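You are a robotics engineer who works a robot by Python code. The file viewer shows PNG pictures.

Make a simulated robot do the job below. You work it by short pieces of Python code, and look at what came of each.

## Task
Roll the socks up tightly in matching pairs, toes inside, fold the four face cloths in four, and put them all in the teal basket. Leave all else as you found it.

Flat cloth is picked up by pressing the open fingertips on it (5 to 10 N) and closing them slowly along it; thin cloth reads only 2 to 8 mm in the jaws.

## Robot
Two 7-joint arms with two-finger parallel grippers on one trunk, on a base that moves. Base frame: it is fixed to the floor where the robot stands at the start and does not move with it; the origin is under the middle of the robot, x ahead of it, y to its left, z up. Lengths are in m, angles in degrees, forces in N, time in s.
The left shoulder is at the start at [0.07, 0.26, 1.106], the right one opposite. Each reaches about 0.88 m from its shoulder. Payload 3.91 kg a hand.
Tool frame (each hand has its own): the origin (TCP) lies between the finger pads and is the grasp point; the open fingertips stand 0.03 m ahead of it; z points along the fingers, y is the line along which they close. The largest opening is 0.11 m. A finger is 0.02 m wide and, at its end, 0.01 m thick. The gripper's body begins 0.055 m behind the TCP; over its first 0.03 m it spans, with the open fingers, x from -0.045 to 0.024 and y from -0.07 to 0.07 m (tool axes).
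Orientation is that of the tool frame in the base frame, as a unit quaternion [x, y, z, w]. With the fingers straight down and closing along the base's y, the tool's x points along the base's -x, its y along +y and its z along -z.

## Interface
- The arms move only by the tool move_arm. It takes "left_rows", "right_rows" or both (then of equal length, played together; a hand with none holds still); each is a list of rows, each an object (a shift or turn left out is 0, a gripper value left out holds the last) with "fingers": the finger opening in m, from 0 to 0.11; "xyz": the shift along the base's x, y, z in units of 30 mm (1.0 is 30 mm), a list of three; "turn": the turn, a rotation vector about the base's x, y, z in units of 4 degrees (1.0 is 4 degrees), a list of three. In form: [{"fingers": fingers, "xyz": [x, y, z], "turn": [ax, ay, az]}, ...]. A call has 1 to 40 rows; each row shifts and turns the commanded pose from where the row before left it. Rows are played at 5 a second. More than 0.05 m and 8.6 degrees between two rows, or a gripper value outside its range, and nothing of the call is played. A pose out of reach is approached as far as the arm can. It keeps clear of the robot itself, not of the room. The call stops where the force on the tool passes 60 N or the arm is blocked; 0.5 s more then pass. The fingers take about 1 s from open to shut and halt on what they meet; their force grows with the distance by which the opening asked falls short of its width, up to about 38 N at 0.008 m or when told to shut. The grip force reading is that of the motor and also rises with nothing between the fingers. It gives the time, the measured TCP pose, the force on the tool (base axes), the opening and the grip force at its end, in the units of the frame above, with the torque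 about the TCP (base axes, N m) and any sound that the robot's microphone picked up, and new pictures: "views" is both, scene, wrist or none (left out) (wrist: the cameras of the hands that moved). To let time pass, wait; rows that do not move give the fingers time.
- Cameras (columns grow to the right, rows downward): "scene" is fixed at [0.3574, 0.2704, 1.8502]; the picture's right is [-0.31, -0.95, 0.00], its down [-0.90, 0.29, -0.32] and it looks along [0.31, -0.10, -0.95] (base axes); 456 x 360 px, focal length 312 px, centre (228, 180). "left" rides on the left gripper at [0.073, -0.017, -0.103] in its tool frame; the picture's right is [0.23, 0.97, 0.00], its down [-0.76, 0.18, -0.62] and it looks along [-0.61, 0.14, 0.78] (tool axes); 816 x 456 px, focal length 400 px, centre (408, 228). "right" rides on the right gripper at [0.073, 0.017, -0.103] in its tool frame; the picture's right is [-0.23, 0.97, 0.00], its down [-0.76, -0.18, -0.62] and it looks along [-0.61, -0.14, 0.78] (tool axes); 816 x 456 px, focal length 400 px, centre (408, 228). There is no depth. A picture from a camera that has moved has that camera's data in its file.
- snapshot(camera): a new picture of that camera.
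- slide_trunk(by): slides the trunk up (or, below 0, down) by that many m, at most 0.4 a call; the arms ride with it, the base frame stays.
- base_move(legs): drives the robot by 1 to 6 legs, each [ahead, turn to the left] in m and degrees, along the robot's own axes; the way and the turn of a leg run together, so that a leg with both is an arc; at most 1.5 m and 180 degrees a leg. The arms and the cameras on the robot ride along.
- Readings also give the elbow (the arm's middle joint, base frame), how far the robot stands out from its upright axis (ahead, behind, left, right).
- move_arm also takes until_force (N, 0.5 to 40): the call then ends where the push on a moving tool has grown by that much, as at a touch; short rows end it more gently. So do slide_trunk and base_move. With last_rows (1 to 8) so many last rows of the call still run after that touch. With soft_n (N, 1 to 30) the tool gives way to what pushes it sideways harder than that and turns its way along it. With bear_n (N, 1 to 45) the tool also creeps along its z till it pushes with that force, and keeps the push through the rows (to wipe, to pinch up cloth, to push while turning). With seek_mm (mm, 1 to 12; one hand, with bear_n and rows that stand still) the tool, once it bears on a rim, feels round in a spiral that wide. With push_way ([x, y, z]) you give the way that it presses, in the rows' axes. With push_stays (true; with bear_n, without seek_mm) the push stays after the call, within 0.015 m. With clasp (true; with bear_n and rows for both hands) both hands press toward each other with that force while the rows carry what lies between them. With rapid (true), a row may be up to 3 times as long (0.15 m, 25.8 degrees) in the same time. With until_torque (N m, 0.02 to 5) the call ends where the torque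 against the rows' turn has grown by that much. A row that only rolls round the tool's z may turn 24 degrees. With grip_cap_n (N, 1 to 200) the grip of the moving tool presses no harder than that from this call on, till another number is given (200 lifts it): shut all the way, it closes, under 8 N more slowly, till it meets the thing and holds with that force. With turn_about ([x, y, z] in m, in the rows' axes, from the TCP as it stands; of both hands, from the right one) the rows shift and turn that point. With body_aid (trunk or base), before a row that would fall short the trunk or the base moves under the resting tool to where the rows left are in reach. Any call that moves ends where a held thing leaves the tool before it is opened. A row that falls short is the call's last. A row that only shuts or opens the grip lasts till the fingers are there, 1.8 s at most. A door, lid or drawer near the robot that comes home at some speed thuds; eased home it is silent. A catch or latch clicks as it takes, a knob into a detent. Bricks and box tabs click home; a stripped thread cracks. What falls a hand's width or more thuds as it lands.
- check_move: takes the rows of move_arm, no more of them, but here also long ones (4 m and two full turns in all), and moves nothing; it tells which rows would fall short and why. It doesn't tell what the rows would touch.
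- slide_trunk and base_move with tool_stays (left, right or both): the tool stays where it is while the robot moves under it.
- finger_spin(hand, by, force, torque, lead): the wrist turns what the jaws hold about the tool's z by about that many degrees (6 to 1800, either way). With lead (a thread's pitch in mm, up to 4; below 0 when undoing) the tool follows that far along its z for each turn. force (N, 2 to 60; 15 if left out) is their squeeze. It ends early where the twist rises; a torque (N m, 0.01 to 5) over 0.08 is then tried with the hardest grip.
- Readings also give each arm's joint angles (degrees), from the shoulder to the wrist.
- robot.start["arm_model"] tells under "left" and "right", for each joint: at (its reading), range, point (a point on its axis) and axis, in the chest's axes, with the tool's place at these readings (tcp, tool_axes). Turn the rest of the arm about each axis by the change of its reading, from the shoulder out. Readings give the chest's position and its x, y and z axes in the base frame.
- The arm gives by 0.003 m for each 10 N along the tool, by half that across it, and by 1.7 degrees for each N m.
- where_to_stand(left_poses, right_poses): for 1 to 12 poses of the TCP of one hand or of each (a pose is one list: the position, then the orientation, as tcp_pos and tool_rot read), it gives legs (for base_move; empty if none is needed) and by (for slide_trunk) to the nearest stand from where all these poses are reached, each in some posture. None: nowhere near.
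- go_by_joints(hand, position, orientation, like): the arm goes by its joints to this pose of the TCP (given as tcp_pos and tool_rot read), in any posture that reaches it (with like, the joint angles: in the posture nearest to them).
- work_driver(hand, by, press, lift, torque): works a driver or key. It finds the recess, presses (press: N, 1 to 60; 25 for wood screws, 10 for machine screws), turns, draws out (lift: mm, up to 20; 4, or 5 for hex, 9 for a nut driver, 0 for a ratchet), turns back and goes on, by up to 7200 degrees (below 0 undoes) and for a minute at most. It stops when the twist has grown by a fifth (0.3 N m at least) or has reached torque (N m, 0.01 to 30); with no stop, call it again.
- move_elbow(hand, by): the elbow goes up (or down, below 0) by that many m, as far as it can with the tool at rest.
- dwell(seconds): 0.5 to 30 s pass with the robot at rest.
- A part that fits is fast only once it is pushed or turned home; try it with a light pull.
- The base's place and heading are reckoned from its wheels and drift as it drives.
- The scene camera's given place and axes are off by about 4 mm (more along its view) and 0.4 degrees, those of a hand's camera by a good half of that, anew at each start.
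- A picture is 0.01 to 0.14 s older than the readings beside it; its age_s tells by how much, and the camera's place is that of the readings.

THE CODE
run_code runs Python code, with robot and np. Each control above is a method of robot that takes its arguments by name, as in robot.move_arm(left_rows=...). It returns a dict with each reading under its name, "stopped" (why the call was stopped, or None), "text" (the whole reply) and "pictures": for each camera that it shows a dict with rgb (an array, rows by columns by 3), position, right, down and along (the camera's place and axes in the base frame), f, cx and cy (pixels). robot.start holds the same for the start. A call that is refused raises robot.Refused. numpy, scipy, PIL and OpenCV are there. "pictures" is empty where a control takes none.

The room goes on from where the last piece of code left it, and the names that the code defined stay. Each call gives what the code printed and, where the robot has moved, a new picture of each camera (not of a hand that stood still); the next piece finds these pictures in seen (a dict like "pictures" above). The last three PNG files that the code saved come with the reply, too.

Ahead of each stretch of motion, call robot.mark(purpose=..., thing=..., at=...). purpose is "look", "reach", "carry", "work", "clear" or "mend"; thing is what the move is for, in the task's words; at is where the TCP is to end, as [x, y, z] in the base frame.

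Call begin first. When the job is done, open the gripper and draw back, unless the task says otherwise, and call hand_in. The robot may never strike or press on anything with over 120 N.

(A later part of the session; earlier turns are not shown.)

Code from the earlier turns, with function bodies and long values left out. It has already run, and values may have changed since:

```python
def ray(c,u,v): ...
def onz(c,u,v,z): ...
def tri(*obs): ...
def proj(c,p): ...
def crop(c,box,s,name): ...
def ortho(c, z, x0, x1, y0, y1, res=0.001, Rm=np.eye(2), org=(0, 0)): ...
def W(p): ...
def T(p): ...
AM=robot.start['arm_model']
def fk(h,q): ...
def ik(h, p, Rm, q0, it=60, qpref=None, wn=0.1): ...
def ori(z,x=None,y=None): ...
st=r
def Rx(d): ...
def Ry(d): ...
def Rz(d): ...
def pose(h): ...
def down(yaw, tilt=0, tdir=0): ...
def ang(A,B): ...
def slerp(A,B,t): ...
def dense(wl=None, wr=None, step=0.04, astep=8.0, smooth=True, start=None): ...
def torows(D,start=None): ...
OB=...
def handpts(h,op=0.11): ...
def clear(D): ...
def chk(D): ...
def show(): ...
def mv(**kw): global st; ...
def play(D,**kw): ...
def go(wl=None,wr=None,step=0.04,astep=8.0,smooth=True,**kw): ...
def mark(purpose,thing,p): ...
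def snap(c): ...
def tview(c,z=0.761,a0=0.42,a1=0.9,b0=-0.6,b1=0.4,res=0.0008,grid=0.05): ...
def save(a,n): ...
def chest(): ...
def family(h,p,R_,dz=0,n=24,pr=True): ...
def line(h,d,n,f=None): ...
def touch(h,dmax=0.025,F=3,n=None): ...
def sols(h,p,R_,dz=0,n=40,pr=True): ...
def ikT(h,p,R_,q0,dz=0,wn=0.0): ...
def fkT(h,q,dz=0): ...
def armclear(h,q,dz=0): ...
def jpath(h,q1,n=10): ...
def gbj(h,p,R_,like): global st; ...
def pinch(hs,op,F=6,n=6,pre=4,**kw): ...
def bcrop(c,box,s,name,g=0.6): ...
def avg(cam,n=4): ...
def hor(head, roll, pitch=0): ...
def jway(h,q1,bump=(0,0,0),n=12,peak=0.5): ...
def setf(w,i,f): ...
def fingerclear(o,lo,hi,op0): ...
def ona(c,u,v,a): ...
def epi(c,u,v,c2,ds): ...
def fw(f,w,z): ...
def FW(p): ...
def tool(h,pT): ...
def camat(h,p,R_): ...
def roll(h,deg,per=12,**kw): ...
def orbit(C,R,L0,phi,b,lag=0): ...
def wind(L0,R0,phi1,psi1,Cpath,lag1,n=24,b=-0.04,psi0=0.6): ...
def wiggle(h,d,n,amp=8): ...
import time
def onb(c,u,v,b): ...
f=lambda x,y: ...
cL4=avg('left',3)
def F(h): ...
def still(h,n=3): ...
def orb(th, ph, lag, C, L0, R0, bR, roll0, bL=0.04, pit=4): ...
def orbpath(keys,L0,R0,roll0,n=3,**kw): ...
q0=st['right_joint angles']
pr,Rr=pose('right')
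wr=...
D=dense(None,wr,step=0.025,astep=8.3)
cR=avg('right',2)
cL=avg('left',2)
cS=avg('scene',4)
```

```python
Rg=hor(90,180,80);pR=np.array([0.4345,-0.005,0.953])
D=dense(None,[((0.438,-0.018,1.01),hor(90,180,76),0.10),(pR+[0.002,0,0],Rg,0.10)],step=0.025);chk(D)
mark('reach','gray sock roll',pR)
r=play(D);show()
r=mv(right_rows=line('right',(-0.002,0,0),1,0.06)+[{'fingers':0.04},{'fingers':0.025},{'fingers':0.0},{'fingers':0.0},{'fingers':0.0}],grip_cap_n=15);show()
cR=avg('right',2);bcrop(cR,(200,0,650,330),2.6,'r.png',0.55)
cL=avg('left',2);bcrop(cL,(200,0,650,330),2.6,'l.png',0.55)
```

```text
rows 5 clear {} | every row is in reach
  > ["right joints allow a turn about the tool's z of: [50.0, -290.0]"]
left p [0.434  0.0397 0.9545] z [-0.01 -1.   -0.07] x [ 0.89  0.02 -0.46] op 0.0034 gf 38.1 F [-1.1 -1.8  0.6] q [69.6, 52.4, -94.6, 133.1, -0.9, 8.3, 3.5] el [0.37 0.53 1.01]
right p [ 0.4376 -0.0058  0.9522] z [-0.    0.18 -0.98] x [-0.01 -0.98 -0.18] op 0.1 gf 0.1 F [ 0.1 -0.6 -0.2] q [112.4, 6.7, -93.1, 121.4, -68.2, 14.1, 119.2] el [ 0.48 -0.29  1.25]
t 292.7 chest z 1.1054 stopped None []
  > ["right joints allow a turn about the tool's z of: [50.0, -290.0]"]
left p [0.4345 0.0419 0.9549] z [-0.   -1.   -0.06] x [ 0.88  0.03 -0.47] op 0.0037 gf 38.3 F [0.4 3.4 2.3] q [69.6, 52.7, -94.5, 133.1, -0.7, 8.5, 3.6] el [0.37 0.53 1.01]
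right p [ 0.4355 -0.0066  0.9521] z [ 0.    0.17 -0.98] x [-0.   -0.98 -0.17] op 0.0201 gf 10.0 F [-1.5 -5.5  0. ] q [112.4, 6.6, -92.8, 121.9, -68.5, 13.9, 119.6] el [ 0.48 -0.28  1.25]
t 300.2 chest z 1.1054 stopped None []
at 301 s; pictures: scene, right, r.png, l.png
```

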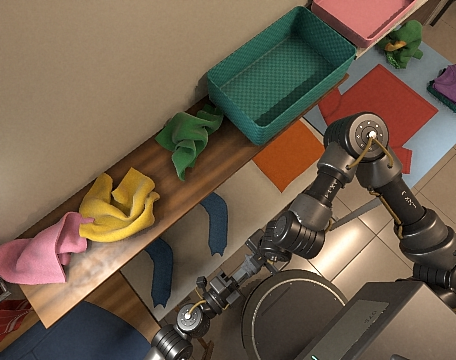

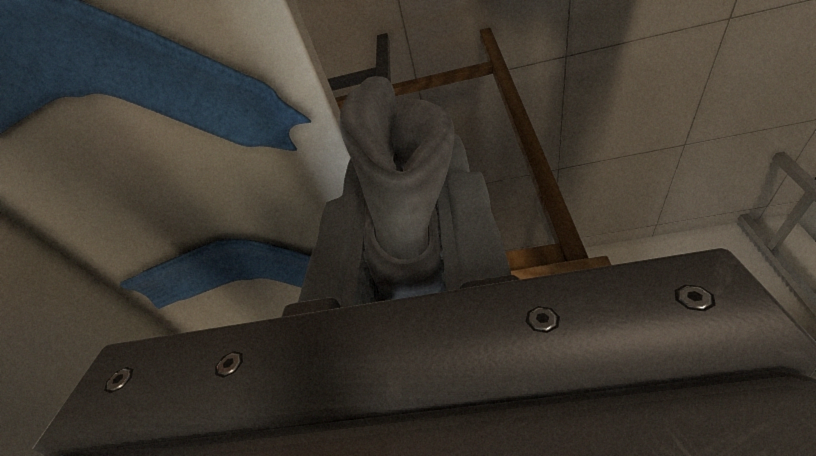

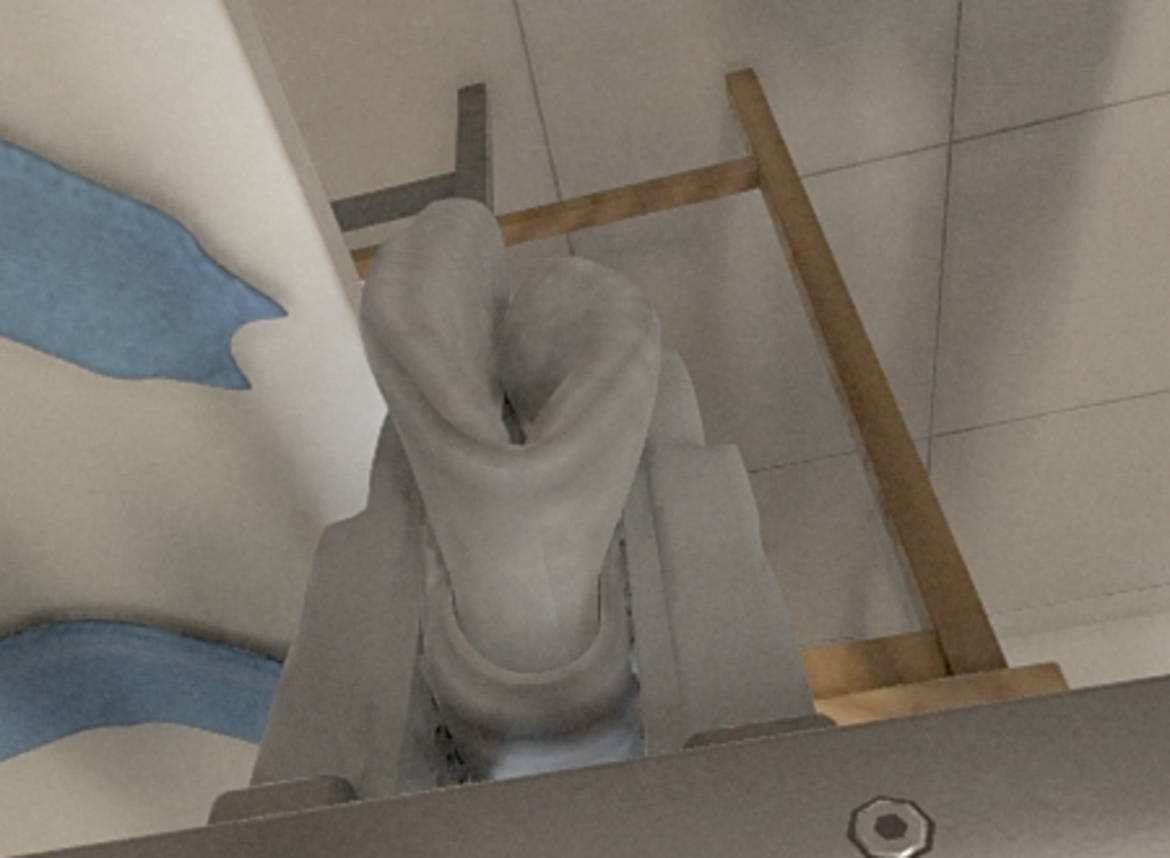

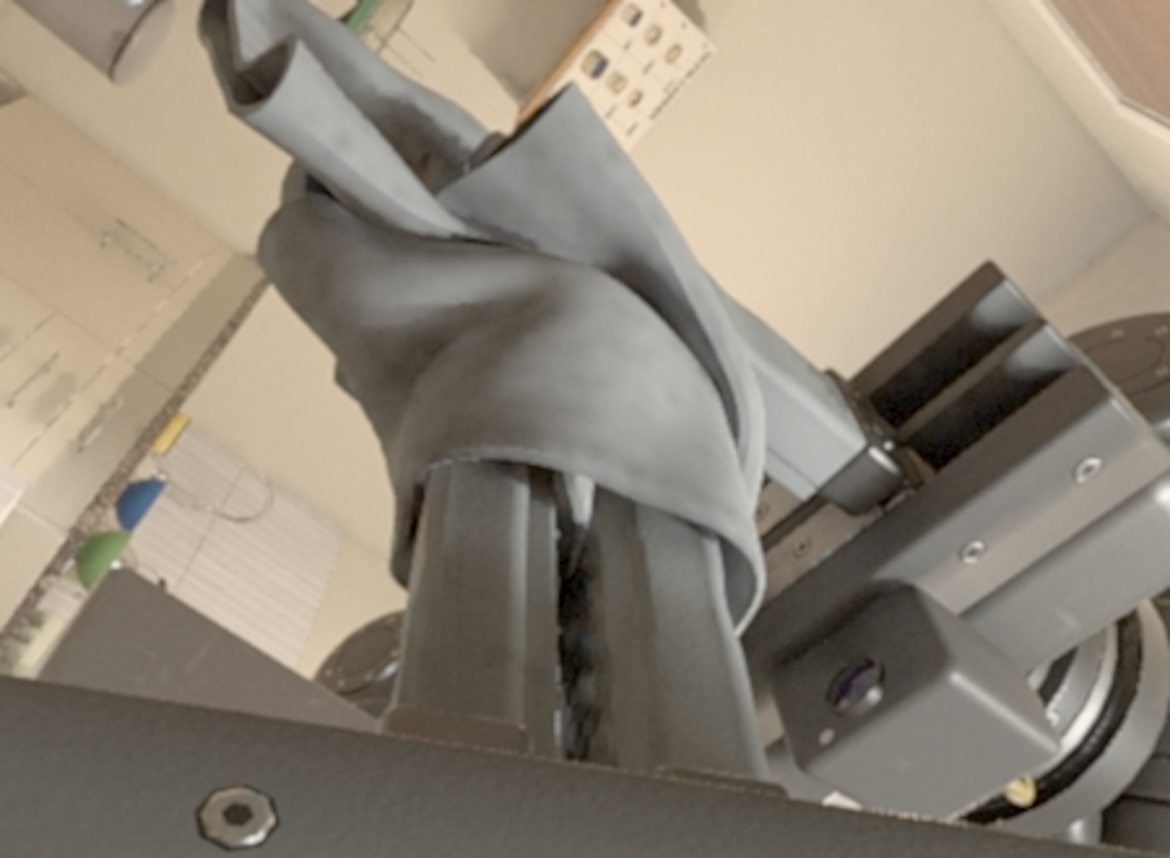

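```python
r=mv(right_rows=[{'fingers':0.0}],grip_cap_n=30);show()
pl,Rl=pose('left');zd=Rl[:,2]
mark('clear','gray sock roll',pl-0.06*zd)
r=mv(left_rows=[{'fingers':0.016}]+line('left',-0.008*zd,2,0.016)+[{'xyz':[0,0,0]}]*2);show()
cL=avg('left',2);bcrop(cL,(200,0,650,330),2.6,'l.png',0.55)
```

```text
> ["right joints allow a turn about the tool's z of: [50.0, -290.0]"]
left p [0.4347 0.0426 0.9548] z [-0.   -1.   -0.06] x [ 0.88  0.03 -0.47] op 0.0037 gf 37.7 F [1.1 6.8 2. ] q [69.6, 52.9, -94.5, 133.2, -0.7, 8.5, 3.7] el [0.37 0.53 1.01]
right p [ 0.4352 -0.0069  0.952 ] z [ 0.    0.17 -0.99] x [-0.   -0.99 -0.17] op 0.0143 gf 24.6 F [-2.  -8.4 -0.1] q [112.5, 6.4, -92.9, 121.8, -68.7, 14.2, 119.7] el [ 0.48 -0.28  1.25]
t 301.4 chest z 1.1054 stopped None []
  > ["left joints allow a turn about the tool's z of: [170.0, -160.0]"]
left p [0.4338 0.0475 0.9551] z [-0.   -1.   -0.07] x [ 0.88  0.03 -0.47] op 0.0136 gf 0.0 F [-1.4 -3.7  0.5] q [69.5, 53.8, -94.4, 133.4, -0.9, 9.2, 3.7] el [0.36 0.54 1.02]
right p [ 0.4355 -0.0042  0.9527] z [ 0.    0.17 -0.99] x [-0.01 -0.99 -0.17] op 0.0119 gf 25.5 F [0.2 0.9 0.1] q [112.6, 6.1, -92.8, 121.5, -68.7, 14.1, 119.9] el [ 0.48 -0.28  1.25]
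t 303.0 chest z 1.1054 stopped None []
at 303 s; pictures: scene, right, left, l.png
```

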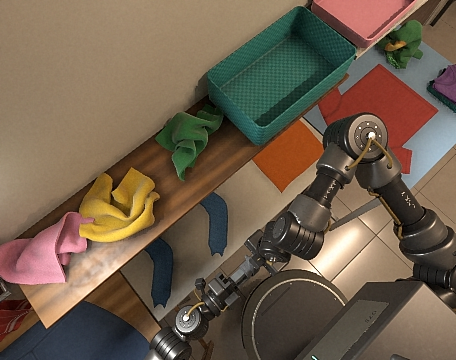

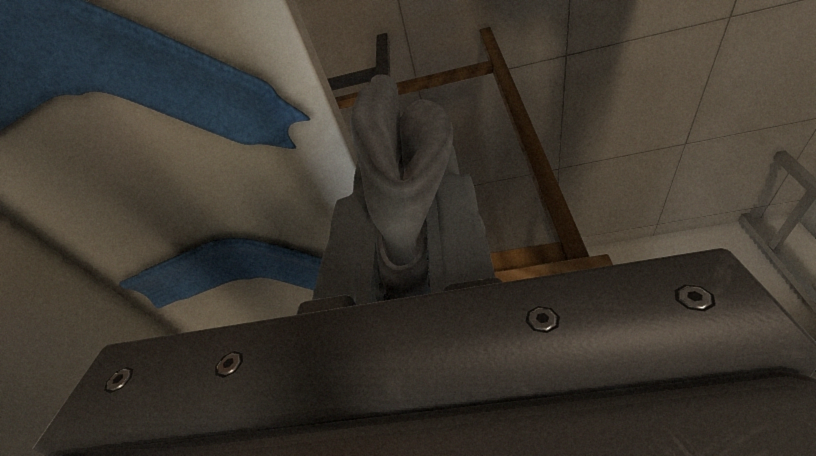

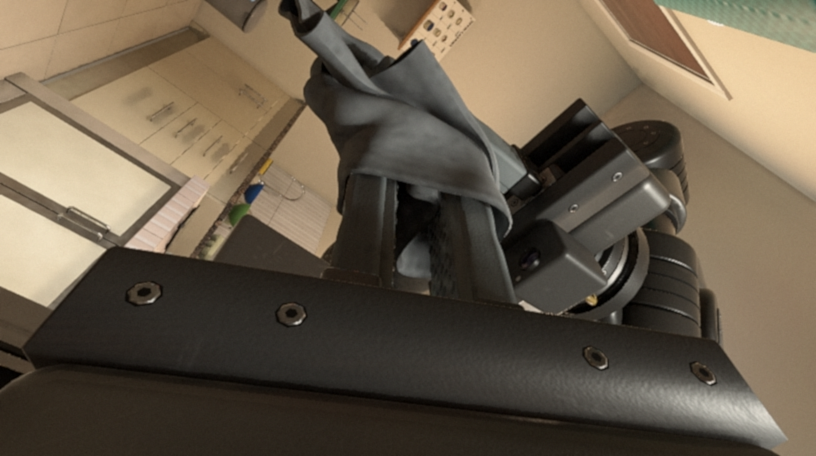

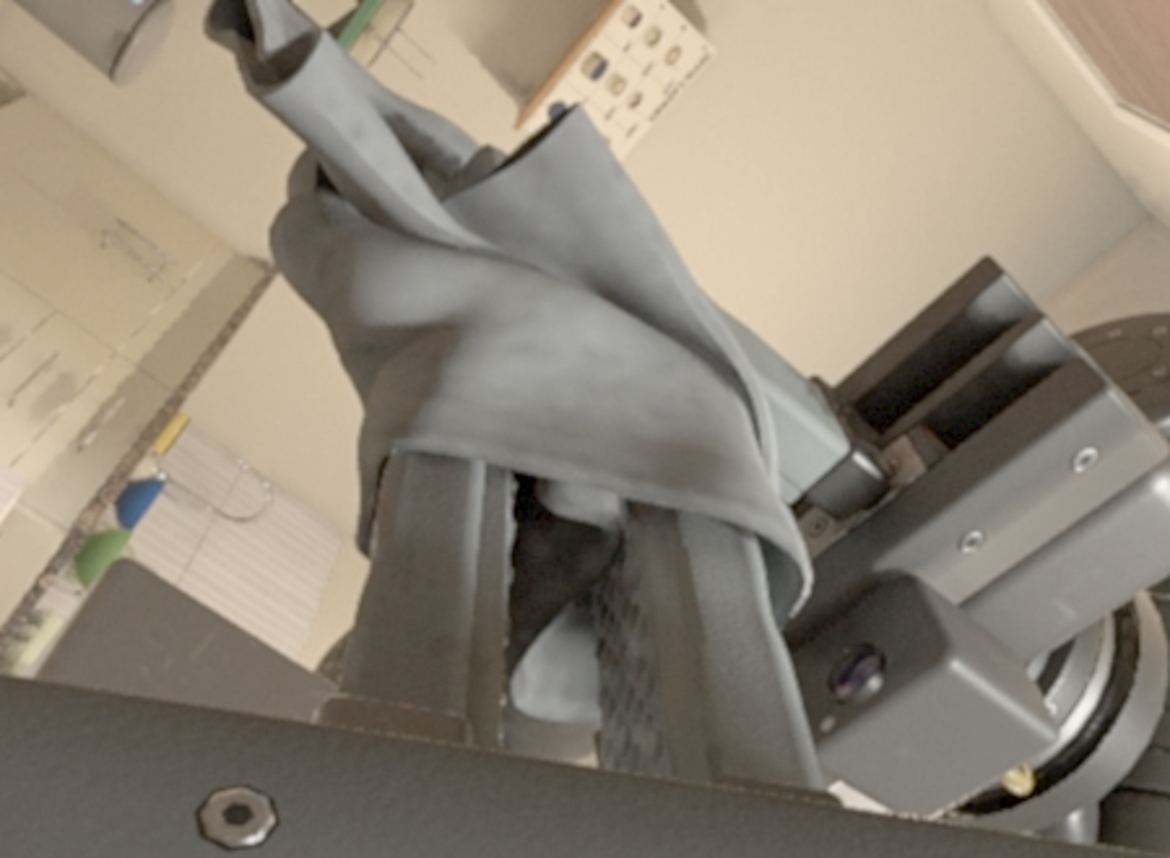

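```python
pl,Rl=pose('left');zd=Rl[:,2]
D=dense([(pl-0.003*zd,Rl@Rz(-4),0.0105),(pl-0.018*zd,Rl@Rz(-16),0.0105)],None,step=0.005,smooth=False)
D['left']+=[D['left'][-1]]*2
r=play(D);show()
cL=avg('left',2);bcrop(cL,(200,0,650,330),2.6,'l.png',0.55)
```

```text
> ["left joints allow a turn about the tool's z of: [190.0, -150.0]"]
left p [0.4335 0.0658 0.9558] z [-0.01 -1.   -0.06] x [ 0.72  0.04 -0.69] op 0.0095 gf 0.1 F [-1.1 -1.9  0.9] q [69.2, 56.9, -93.7, 133.3, -1.5, 12.7, 19.3] el [0.35 0.55 1.02]
right p [ 0.4353 -0.0048  0.9526] z [ 0.    0.17 -0.99] x [-0.01 -0.99 -0.17] op 0.0116 gf 24.1 F [ 0.1 -0.2  0.1] q [112.5, 6.2, -92.8, 121.6, -68.7, 14.2, 119.8] el [ 0.48 -0.28  1.25]
t 304.2 chest z 1.1054 stopped None []
at 304 s; pictures: scene, left, l.png
```

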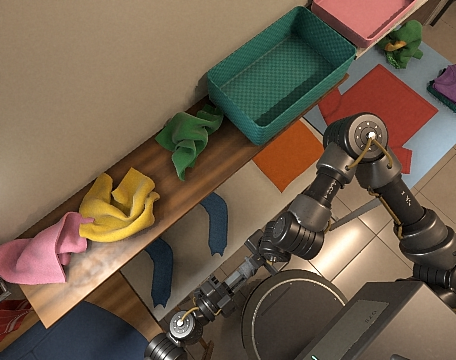

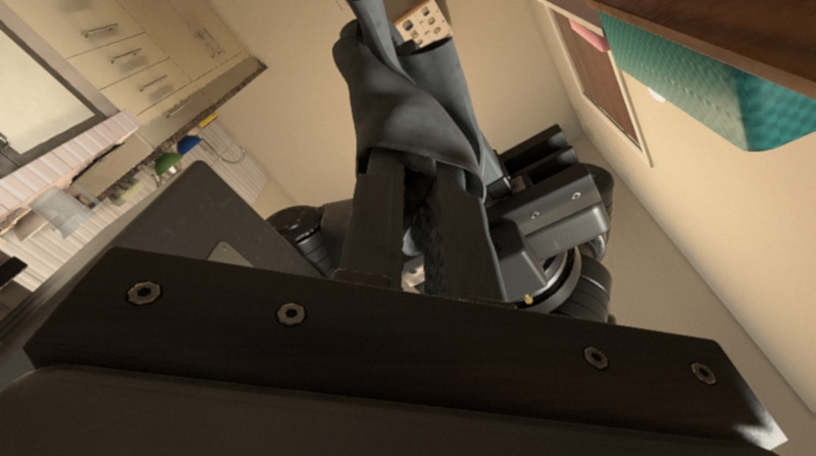

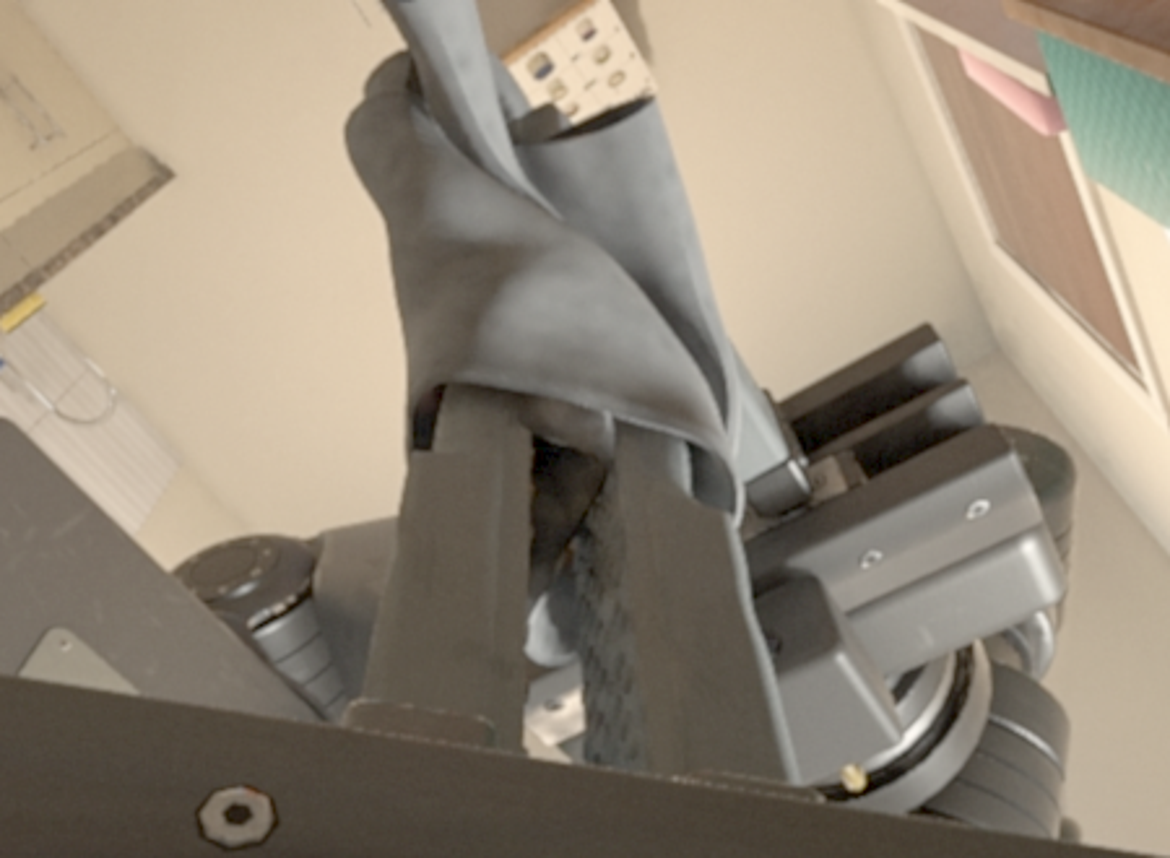

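```python
pl,Rl=pose('left');zd=Rl[:,2]
D=dense([(pl-0.004*zd,Rl@Rz(-3),0.015),(pl-0.025*zd,Rl@Rz(-12),0.016)],None,step=0.006,smooth=False)
D['left']+=[[pl-0.04*zd,Rl@Rz(-14),0.016],[pl-0.06*zd,Rl@Rz(-14),0.02]]
r=play(D);show()
cL=avg('left',2);bcrop(cL,(280,0,600,260),3.6,'l.png',0.55)
cS=avg('scene',4);save(tview(cS,0.97,0.36,0.54,-0.08,0.14,0.00025,0.02),'s.png')
```

```text
> ["left joints allow a turn about the tool's z of: [200.0, -130.0]"]
left p [0.4344 0.1261 0.9596] z [-0.   -1.   -0.07] x [ 0.54  0.05 -0.84] op 0.0204 gf 0.2 F [-0.7 -1.6  0.4] q [70.3, 66.8, -94.1, 132.3, -2.1, 23.4, 33.3] el [0.3  0.58 1.04]
right p [ 0.4355 -0.0049  0.9526] z [ 0.    0.17 -0.99] x [-0.01 -0.99 -0.17] op 0.0116 gf 23.7 F [ 0.2 -0.6 -0.1] q [112.5, 6.2, -92.8, 121.6, -68.6, 14.1, 119.8] el [ 0.48 -0.28  1.25]
t 306.6 chest z 1.1059 stopped None []
at 307 s; pictures: scene, left, l.png, s.png
```

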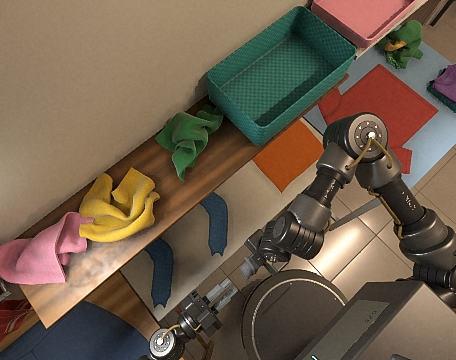

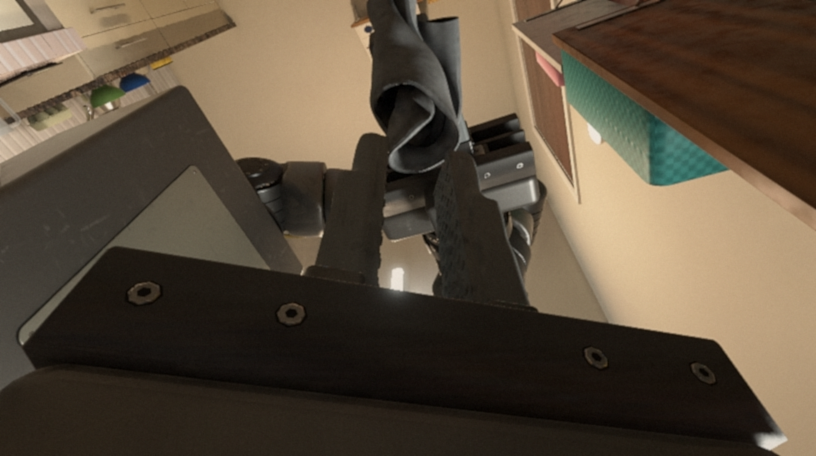

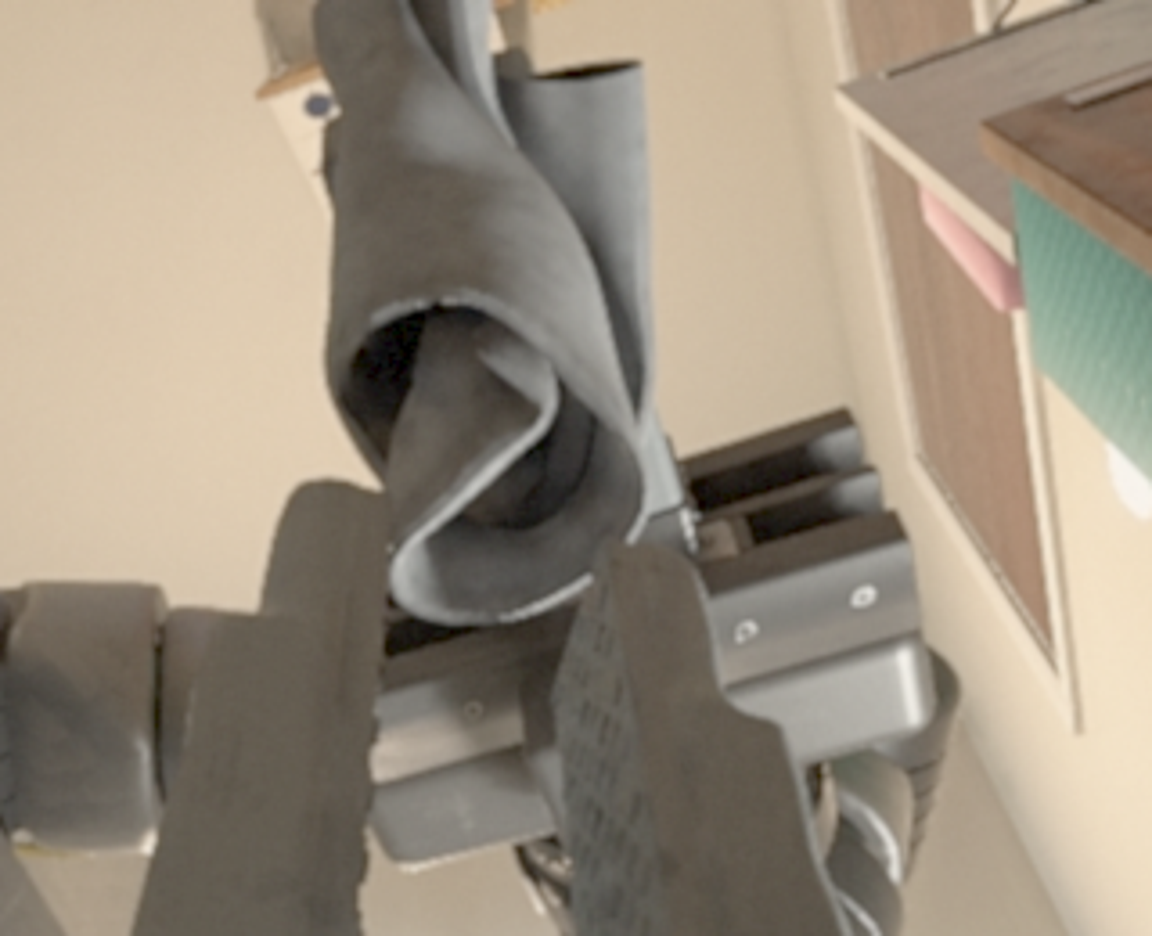

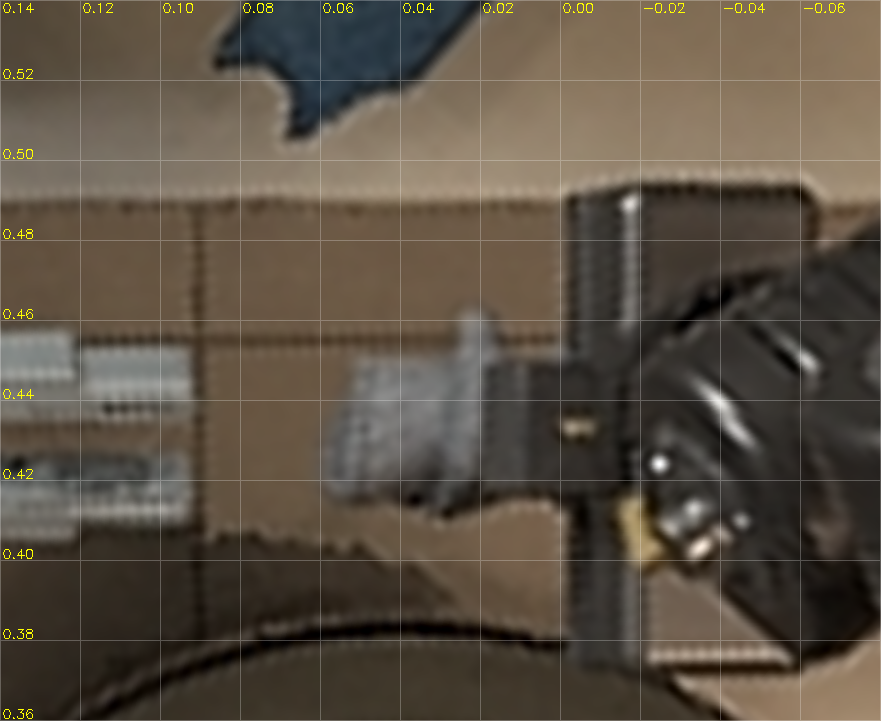

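```python
pr,Rr=pose('right');q0=st['right_joint angles']
for dz in (0,0.1,0.2):
  for yaw in(-90,-70):
    q=np.array(q0);mx=0
    Rf=Rz(yaw+90)@Rx(42)@Rz(-90)@Rr
    path=[(pr+[0,0,dz],Rr),(np.array([0.50,-0.12,1.28]),slerp(Rr,Rf,0.4)),(np.array([0.76,-0.25,1.29]),Rf),(np.array([0.76,-0.25,1.145]),Rf)]
    out=[]
    for i in range(3):
        for t in np.linspace(0,1,8)[1:]:
            q,e,er=ikT('right',path[i][0]*(1-t)+path[i+1][0]*t,slerp(path[i][1],path[i+1][1],t),q,dz=dz);mx=max(mx,e,er/1000)
        out.append(q.round(0))
    print(dz,yaw,round(mx,4),*out,fkT('right',q,dz)[2][3].round(2))
```

```text
0 -90 0.0012 [145.  21. -98.  83. -84.  62. 110.] [ 124.    9. -144.   10.  -22.  102.  172.] [ 115.    7. -141.   14.  -79.   92.  112.] [ 0.48 -0.3   1.25]
0 -70 0.0341 [ 149.   17. -108.   78.  -84.   71.   95.] [ 119.   10. -138.    6.   -6.  114.  172.] [ 108.    7. -147.    2.  -26.  113.  144.] [ 0.5 -0.3  1.2]
0.1 -90 0.0 [129.  30. -85. 103. -78.  46. 126.] [ 122.   13. -135.   25.  -64.   84.  131.] [103.  25. -84.  39. -83.  35. 115.] [ 0.47 -0.41  1.29]
0.1 -70 0.0 [131.  27. -88.  98. -80.  51. 114.] [ 114.   10. -142.   10.  -14.  109.  158.] [ 108.   11. -141.   23.  -56.   93.  112.] [ 0.49 -0.33  1.3 ]
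0.2 -90 0.0 [118.  33. -86. 115. -70.  34. 132.] [ 113.   25. -104.   44.  -71.   52.  127.] [ 96.  32. -93.  56. -62.  36. 128.] [ 0.46 -0.45  1.34]
0.2 -70 0.0 [119.  31. -88. 111. -72.  38. 122.] [ 111.   10. -145.   21.  -51.   99.  119.] [  98.   11. -134.   19.  -62.   85.  102.] [ 0.5  -0.32  1.34]
at 307 s; pictures: none, as the robot has not moved
```

```python
def upd(r):
    global st
    st={**{k:v for k,v in st.items() if k.startswith(('left_','right_','chest','clock'))},**r}
    ex=[l for l in r['text'].split('\n') if not l.startswith(('left_','right_','clock','robot x','stands out','chest'))]
    if ex:print('  >',ex)
    return r
def trunk(by,**kw): return upd(robot.slide_trunk(by=by,**kw))
mark('carry','gray sock roll',(0.76,-0.245,1.15))
trunk(0.25);show()
pr,Rr=pose('right');Rf=Rx(42)@Rz(-90)@Rr
wr=[((0.52,-0.10,1.275),slerp(Rr,Rf,0.4)),((0.70,-0.24,1.285),Rf),((0.755,-0.262,1.26),Rf),((0.757,-0.262,1.205),Rf)]
D=dense(None,wr,step=0.035)
del OB['basket']
OB.update({'bFront':([0.641,-0.523,1.10],[0.649,-0.182,1.202]),'bBack':([0.842,-0.523,1.10],[0.85,-0.182,1.202]),'bLeft':([0.643,-0.19,1.10],[0.85,-0.18,1.202]),'bRight':([0.643,-0.525,1.10],[0.85,-0.515,1.202])})
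chk(D)
D2=dense(None,wr+[((0.757,-0.245,1.146),Rf)],step=0.02);chk(D2)
```

```text
> ['trunk travel left (down, up): [-0.866, 0.074]']
left p [0.4342 0.1263 1.209 ] z [-0.   -1.   -0.07] x [ 0.54  0.05 -0.84] op 0.0204 gf 0.1 F [-0.8 -1.7  0.6] q [71.7, 66.7, -96.2, 132.2, -1.2, 23.5, 33.2] el [0.3  0.58 1.3 ]
right p [ 0.4349 -0.0052  1.202 ] z [ 0.    0.17 -0.99] x [-0.01 -0.99 -0.17] op 0.0116 gf 24.3 F [-0.3 -0.5 -0.3] q [112.8, 6.2, -93.4, 121.8, -68.0, 14.0, 119.9] el [ 0.48 -0.28  1.5 ]
t 310.3 chest z 1.3563 stopped None []
rows 16 clear {} | every row is in reach
rows 28 clear {('right', 'bFront'): (0.004, 27)} | every row is in reach
at 310 s; pictures: scene, right, left
```

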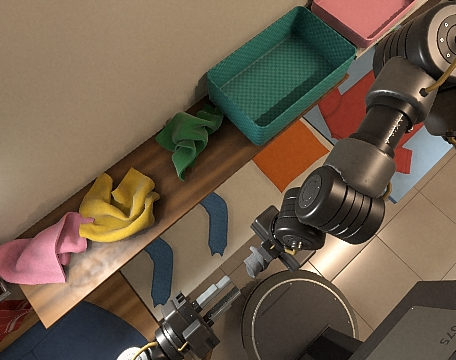

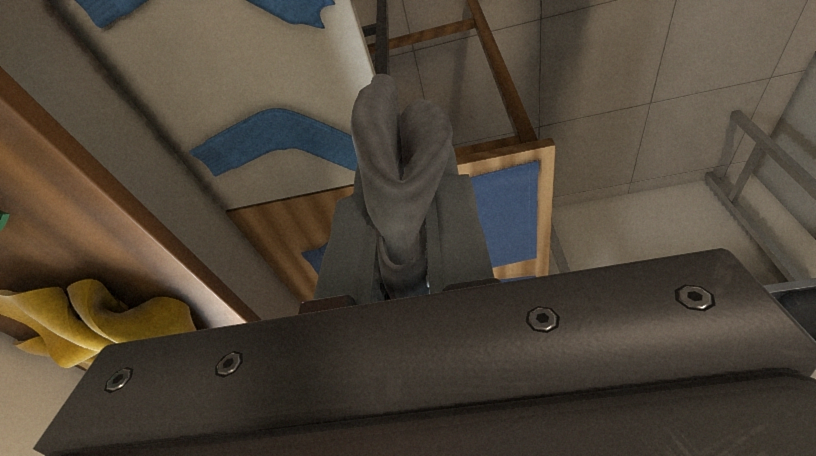

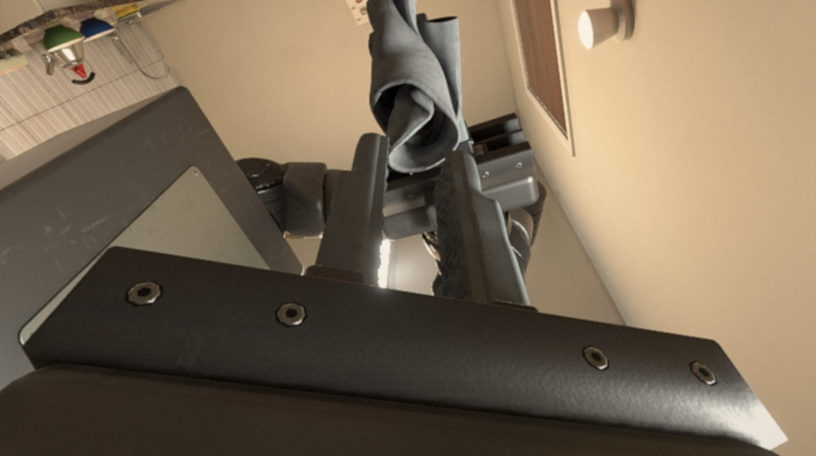

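```python
Rf=Ry(10)@Rx(42)@Rz(-90)@Rr
wr=[((0.52,-0.10,1.275),slerp(Rr,Rf,0.4)),((0.70,-0.245,1.285),Rf),((0.76,-0.27,1.255),Rf),((0.763,-0.265,1.19),Rf)]
D2=dense(None,wr+[((0.763,-0.245,1.146),Rf)],step=0.02);chk(D2)
D=dense(None,wr,step=0.035)
r=play(D);show()
cS=avg('scene',4);bcrop(cS,(195,0,375,160),6,'s.png',0.7)
```

```text
rows 29 clear {('right', 'bFront'): (0.029, 28)} | every row is in reach
  > ["right joints allow a turn about the tool's z of: [60.0, -350.0]"]
left p [0.434  0.1266 1.2098] z [-0.01 -1.   -0.06] x [ 0.54  0.05 -0.84] op 0.0204 gf 0.0 F [-0.7 -2.   0.4] q [71.8, 66.7, -96.1, 132.3, -1.2, 23.5, 33.3] el [0.3  0.58 1.3 ]
right p [ 0.7632 -0.2642  1.1911] z [ 0.04  0.66 -0.75] x [-0.99  0.12  0.05] op 0.0102 gf 37.9 F [-0.  -0.5 -0.6] q [100.0, 22.6, -113.8, 37.0, -62.6, 59.6, 127.0] el [ 0.49 -0.39  1.41]
t 314.5 chest z 1.3559 stopped None []
at 315 s; pictures: scene, right, s.png
```

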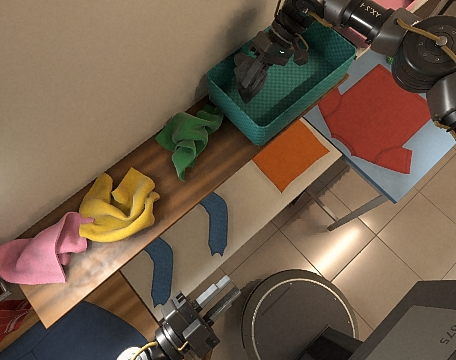

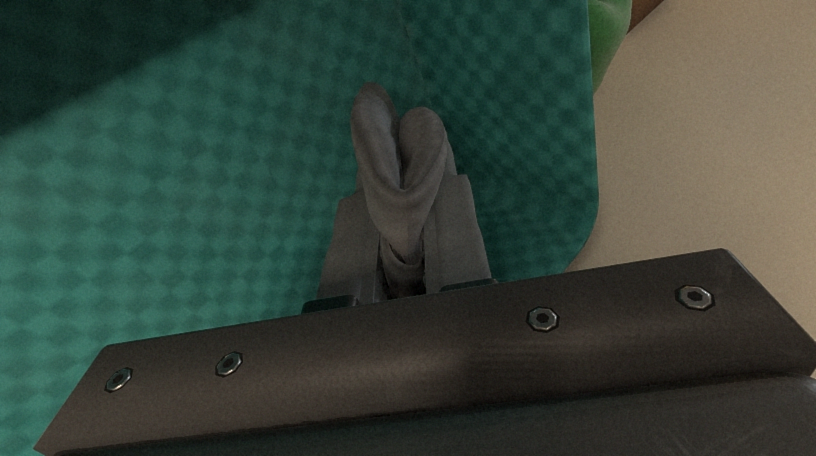

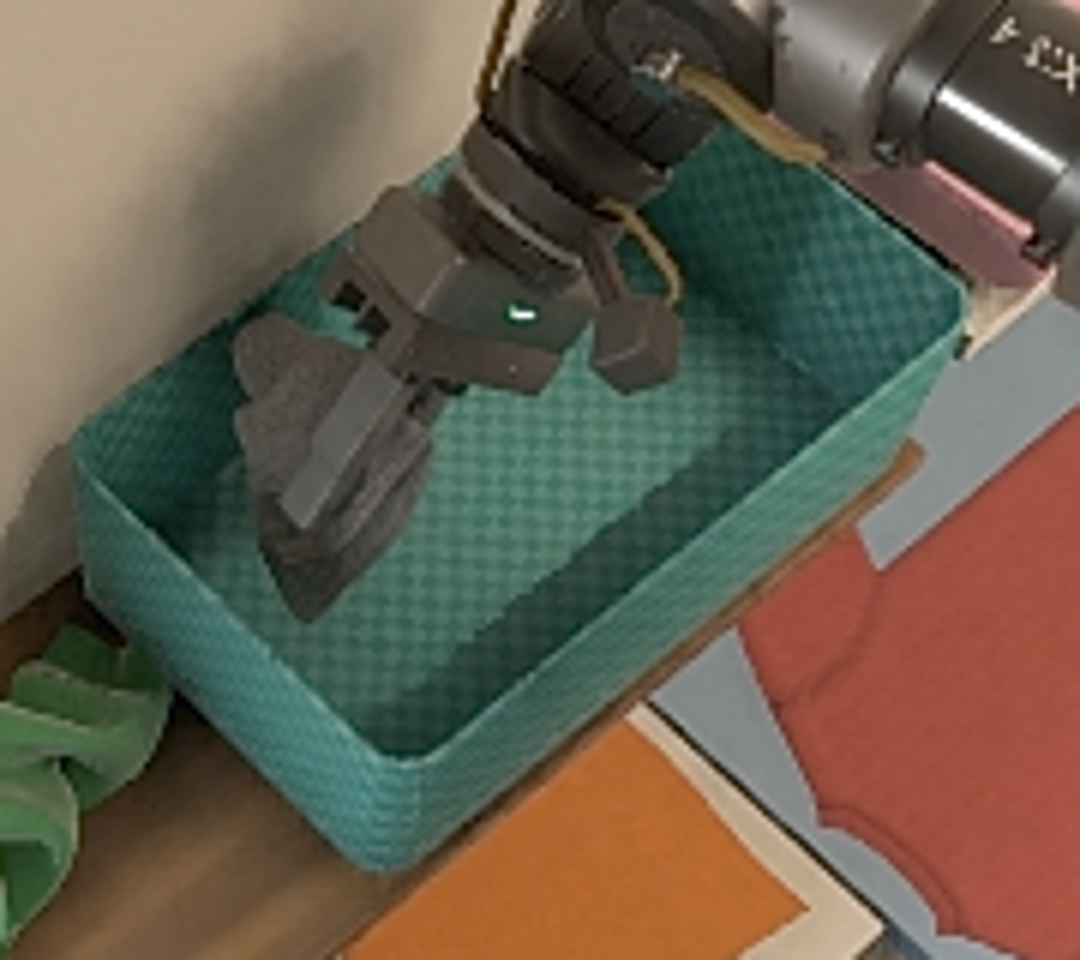

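```python
pr,_=pose('right');tgt=np.array([0.763,-0.238,1.141])
r=mv(right_rows=line('right',tgt-pr,12),until_force=3);show()
cS=avg('scene',4);bcrop(cS,(195,20,315,140),8,'s.png',0.6)
```

```text
> ["right joints allow a turn about the tool's z of: [60.0, -350.0]"]
left p [0.4342 0.1261 1.2097] z [-0.01 -1.   -0.06] x [ 0.54  0.05 -0.84] op 0.0204 gf 0.0 F [-0.8 -1.9  0.8] q [71.8, 66.7, -96.1, 132.3, -1.2, 23.5, 33.3] el [0.3  0.58 1.3 ]
right p [ 0.7631 -0.2385  1.1404] z [ 0.04  0.66 -0.75] x [-0.99  0.12  0.05] op 0.0102 gf 37.6 F [ 0.3 -0.6  0.3] q [93.9, 22.2, -106.5, 38.7, -61.5, 51.5, 127.1] el [ 0.49 -0.39  1.37]
t 317.8 chest z 1.3559 stopped None []
at 318 s; pictures: scene, right, s.png
```

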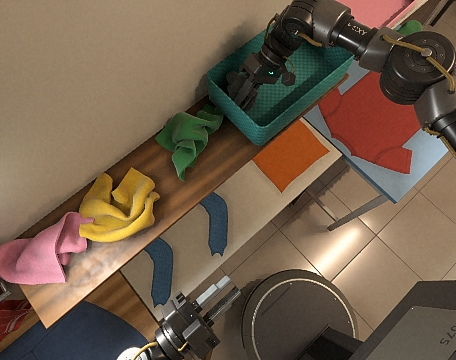

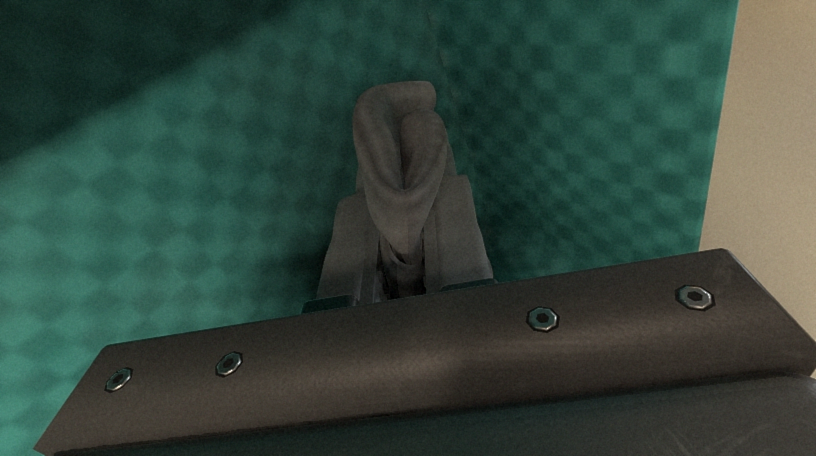

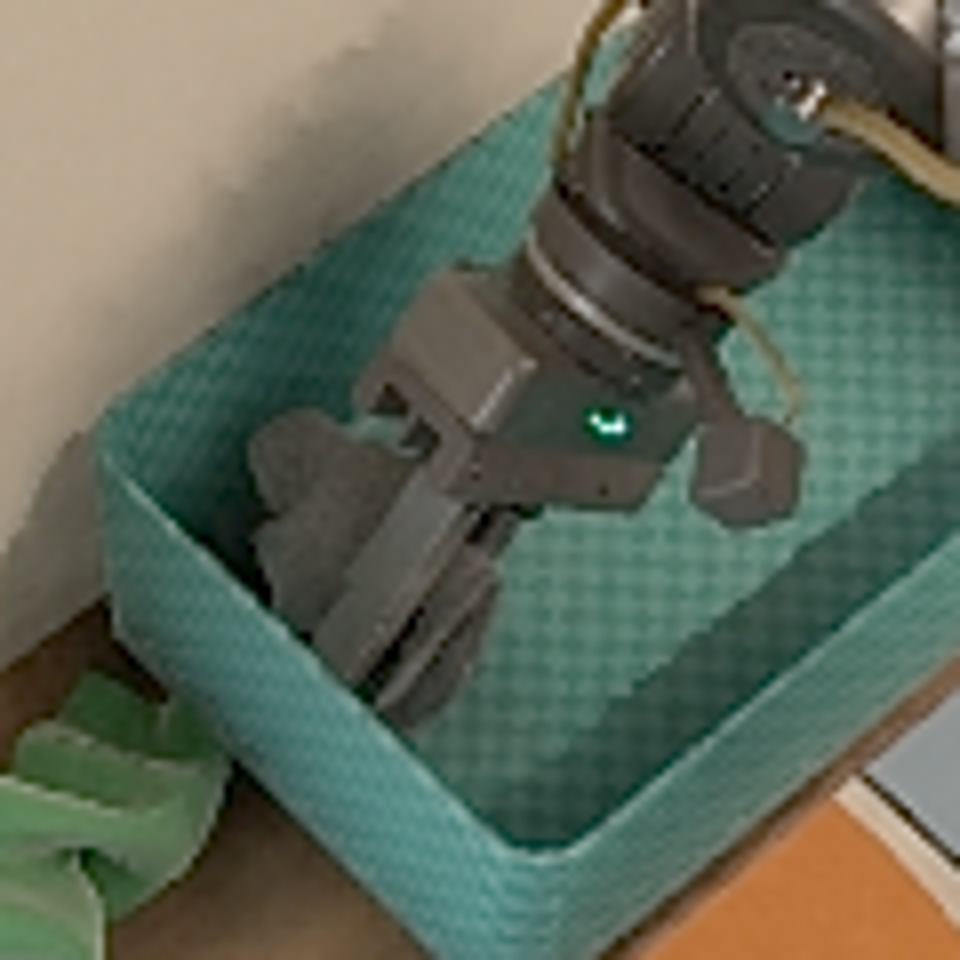

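```python
pr,Rr=pose('right');d=Rr[:,2];y=Rr[:,1]*np.sign(Rr[2,1])
P=[(pr+0.008*y-0.004*d,0.028),(pr+0.012*y-0.012*d,0.04),(pr+0.011*y-0.022*d,0.052),(pr+0.009*y-0.034*d,0.06),(pr+0.008*y-0.05*d,0.065),(pr+0.008*y-0.07*d,0.065),(pr+0.015*y-0.10*d,0.065),(pr+0.03*y-0.125*d+[-0.01,0,0],0.065)]
mark('clear','gray sock roll',P[-1][0])
D={'right':[[p,Rr,f_] for p,f_ in P]};chk(D)
r=play(D,grip_cap_n=200);show()
time.sleep(1.0)
cS=avg('scene',4);bcrop(cS,(195,20,315,140),8,'s.png',0.6)
cR=avg('right',2);bcrop(cR,(250,0,600,280),3.3,'r.png',0.5)
```

```text
rows 8 clear {} | every row is in reach
  > ["right joints allow a turn about the tool's z of: [60.0, -350.0]"]
left p [0.4342 0.1259 1.2097] z [-0.01 -1.   -0.06] x [ 0.54  0.05 -0.84] op 0.0204 gf 0.1 F [-0.7 -1.4  0.5] q [71.8, 66.7, -96.1, 132.2, -1.2, 23.5, 33.3] el [0.3  0.58 1.3 ]
right p [ 0.7503 -0.2989  1.2543] z [ 0.04  0.66 -0.75] x [-0.99  0.12  0.04] op 0.0653 gf 0.0 F [-0.1 -0.6 -0.2] q [107.9, 24.7, -121.3, 38.6, -65.0, 67.3, 126.1] el [ 0.47 -0.41  1.45]
t 320.8 chest z 1.3559 stopped None []
at 321 s; pictures: scene, right, s.png, r.png
```

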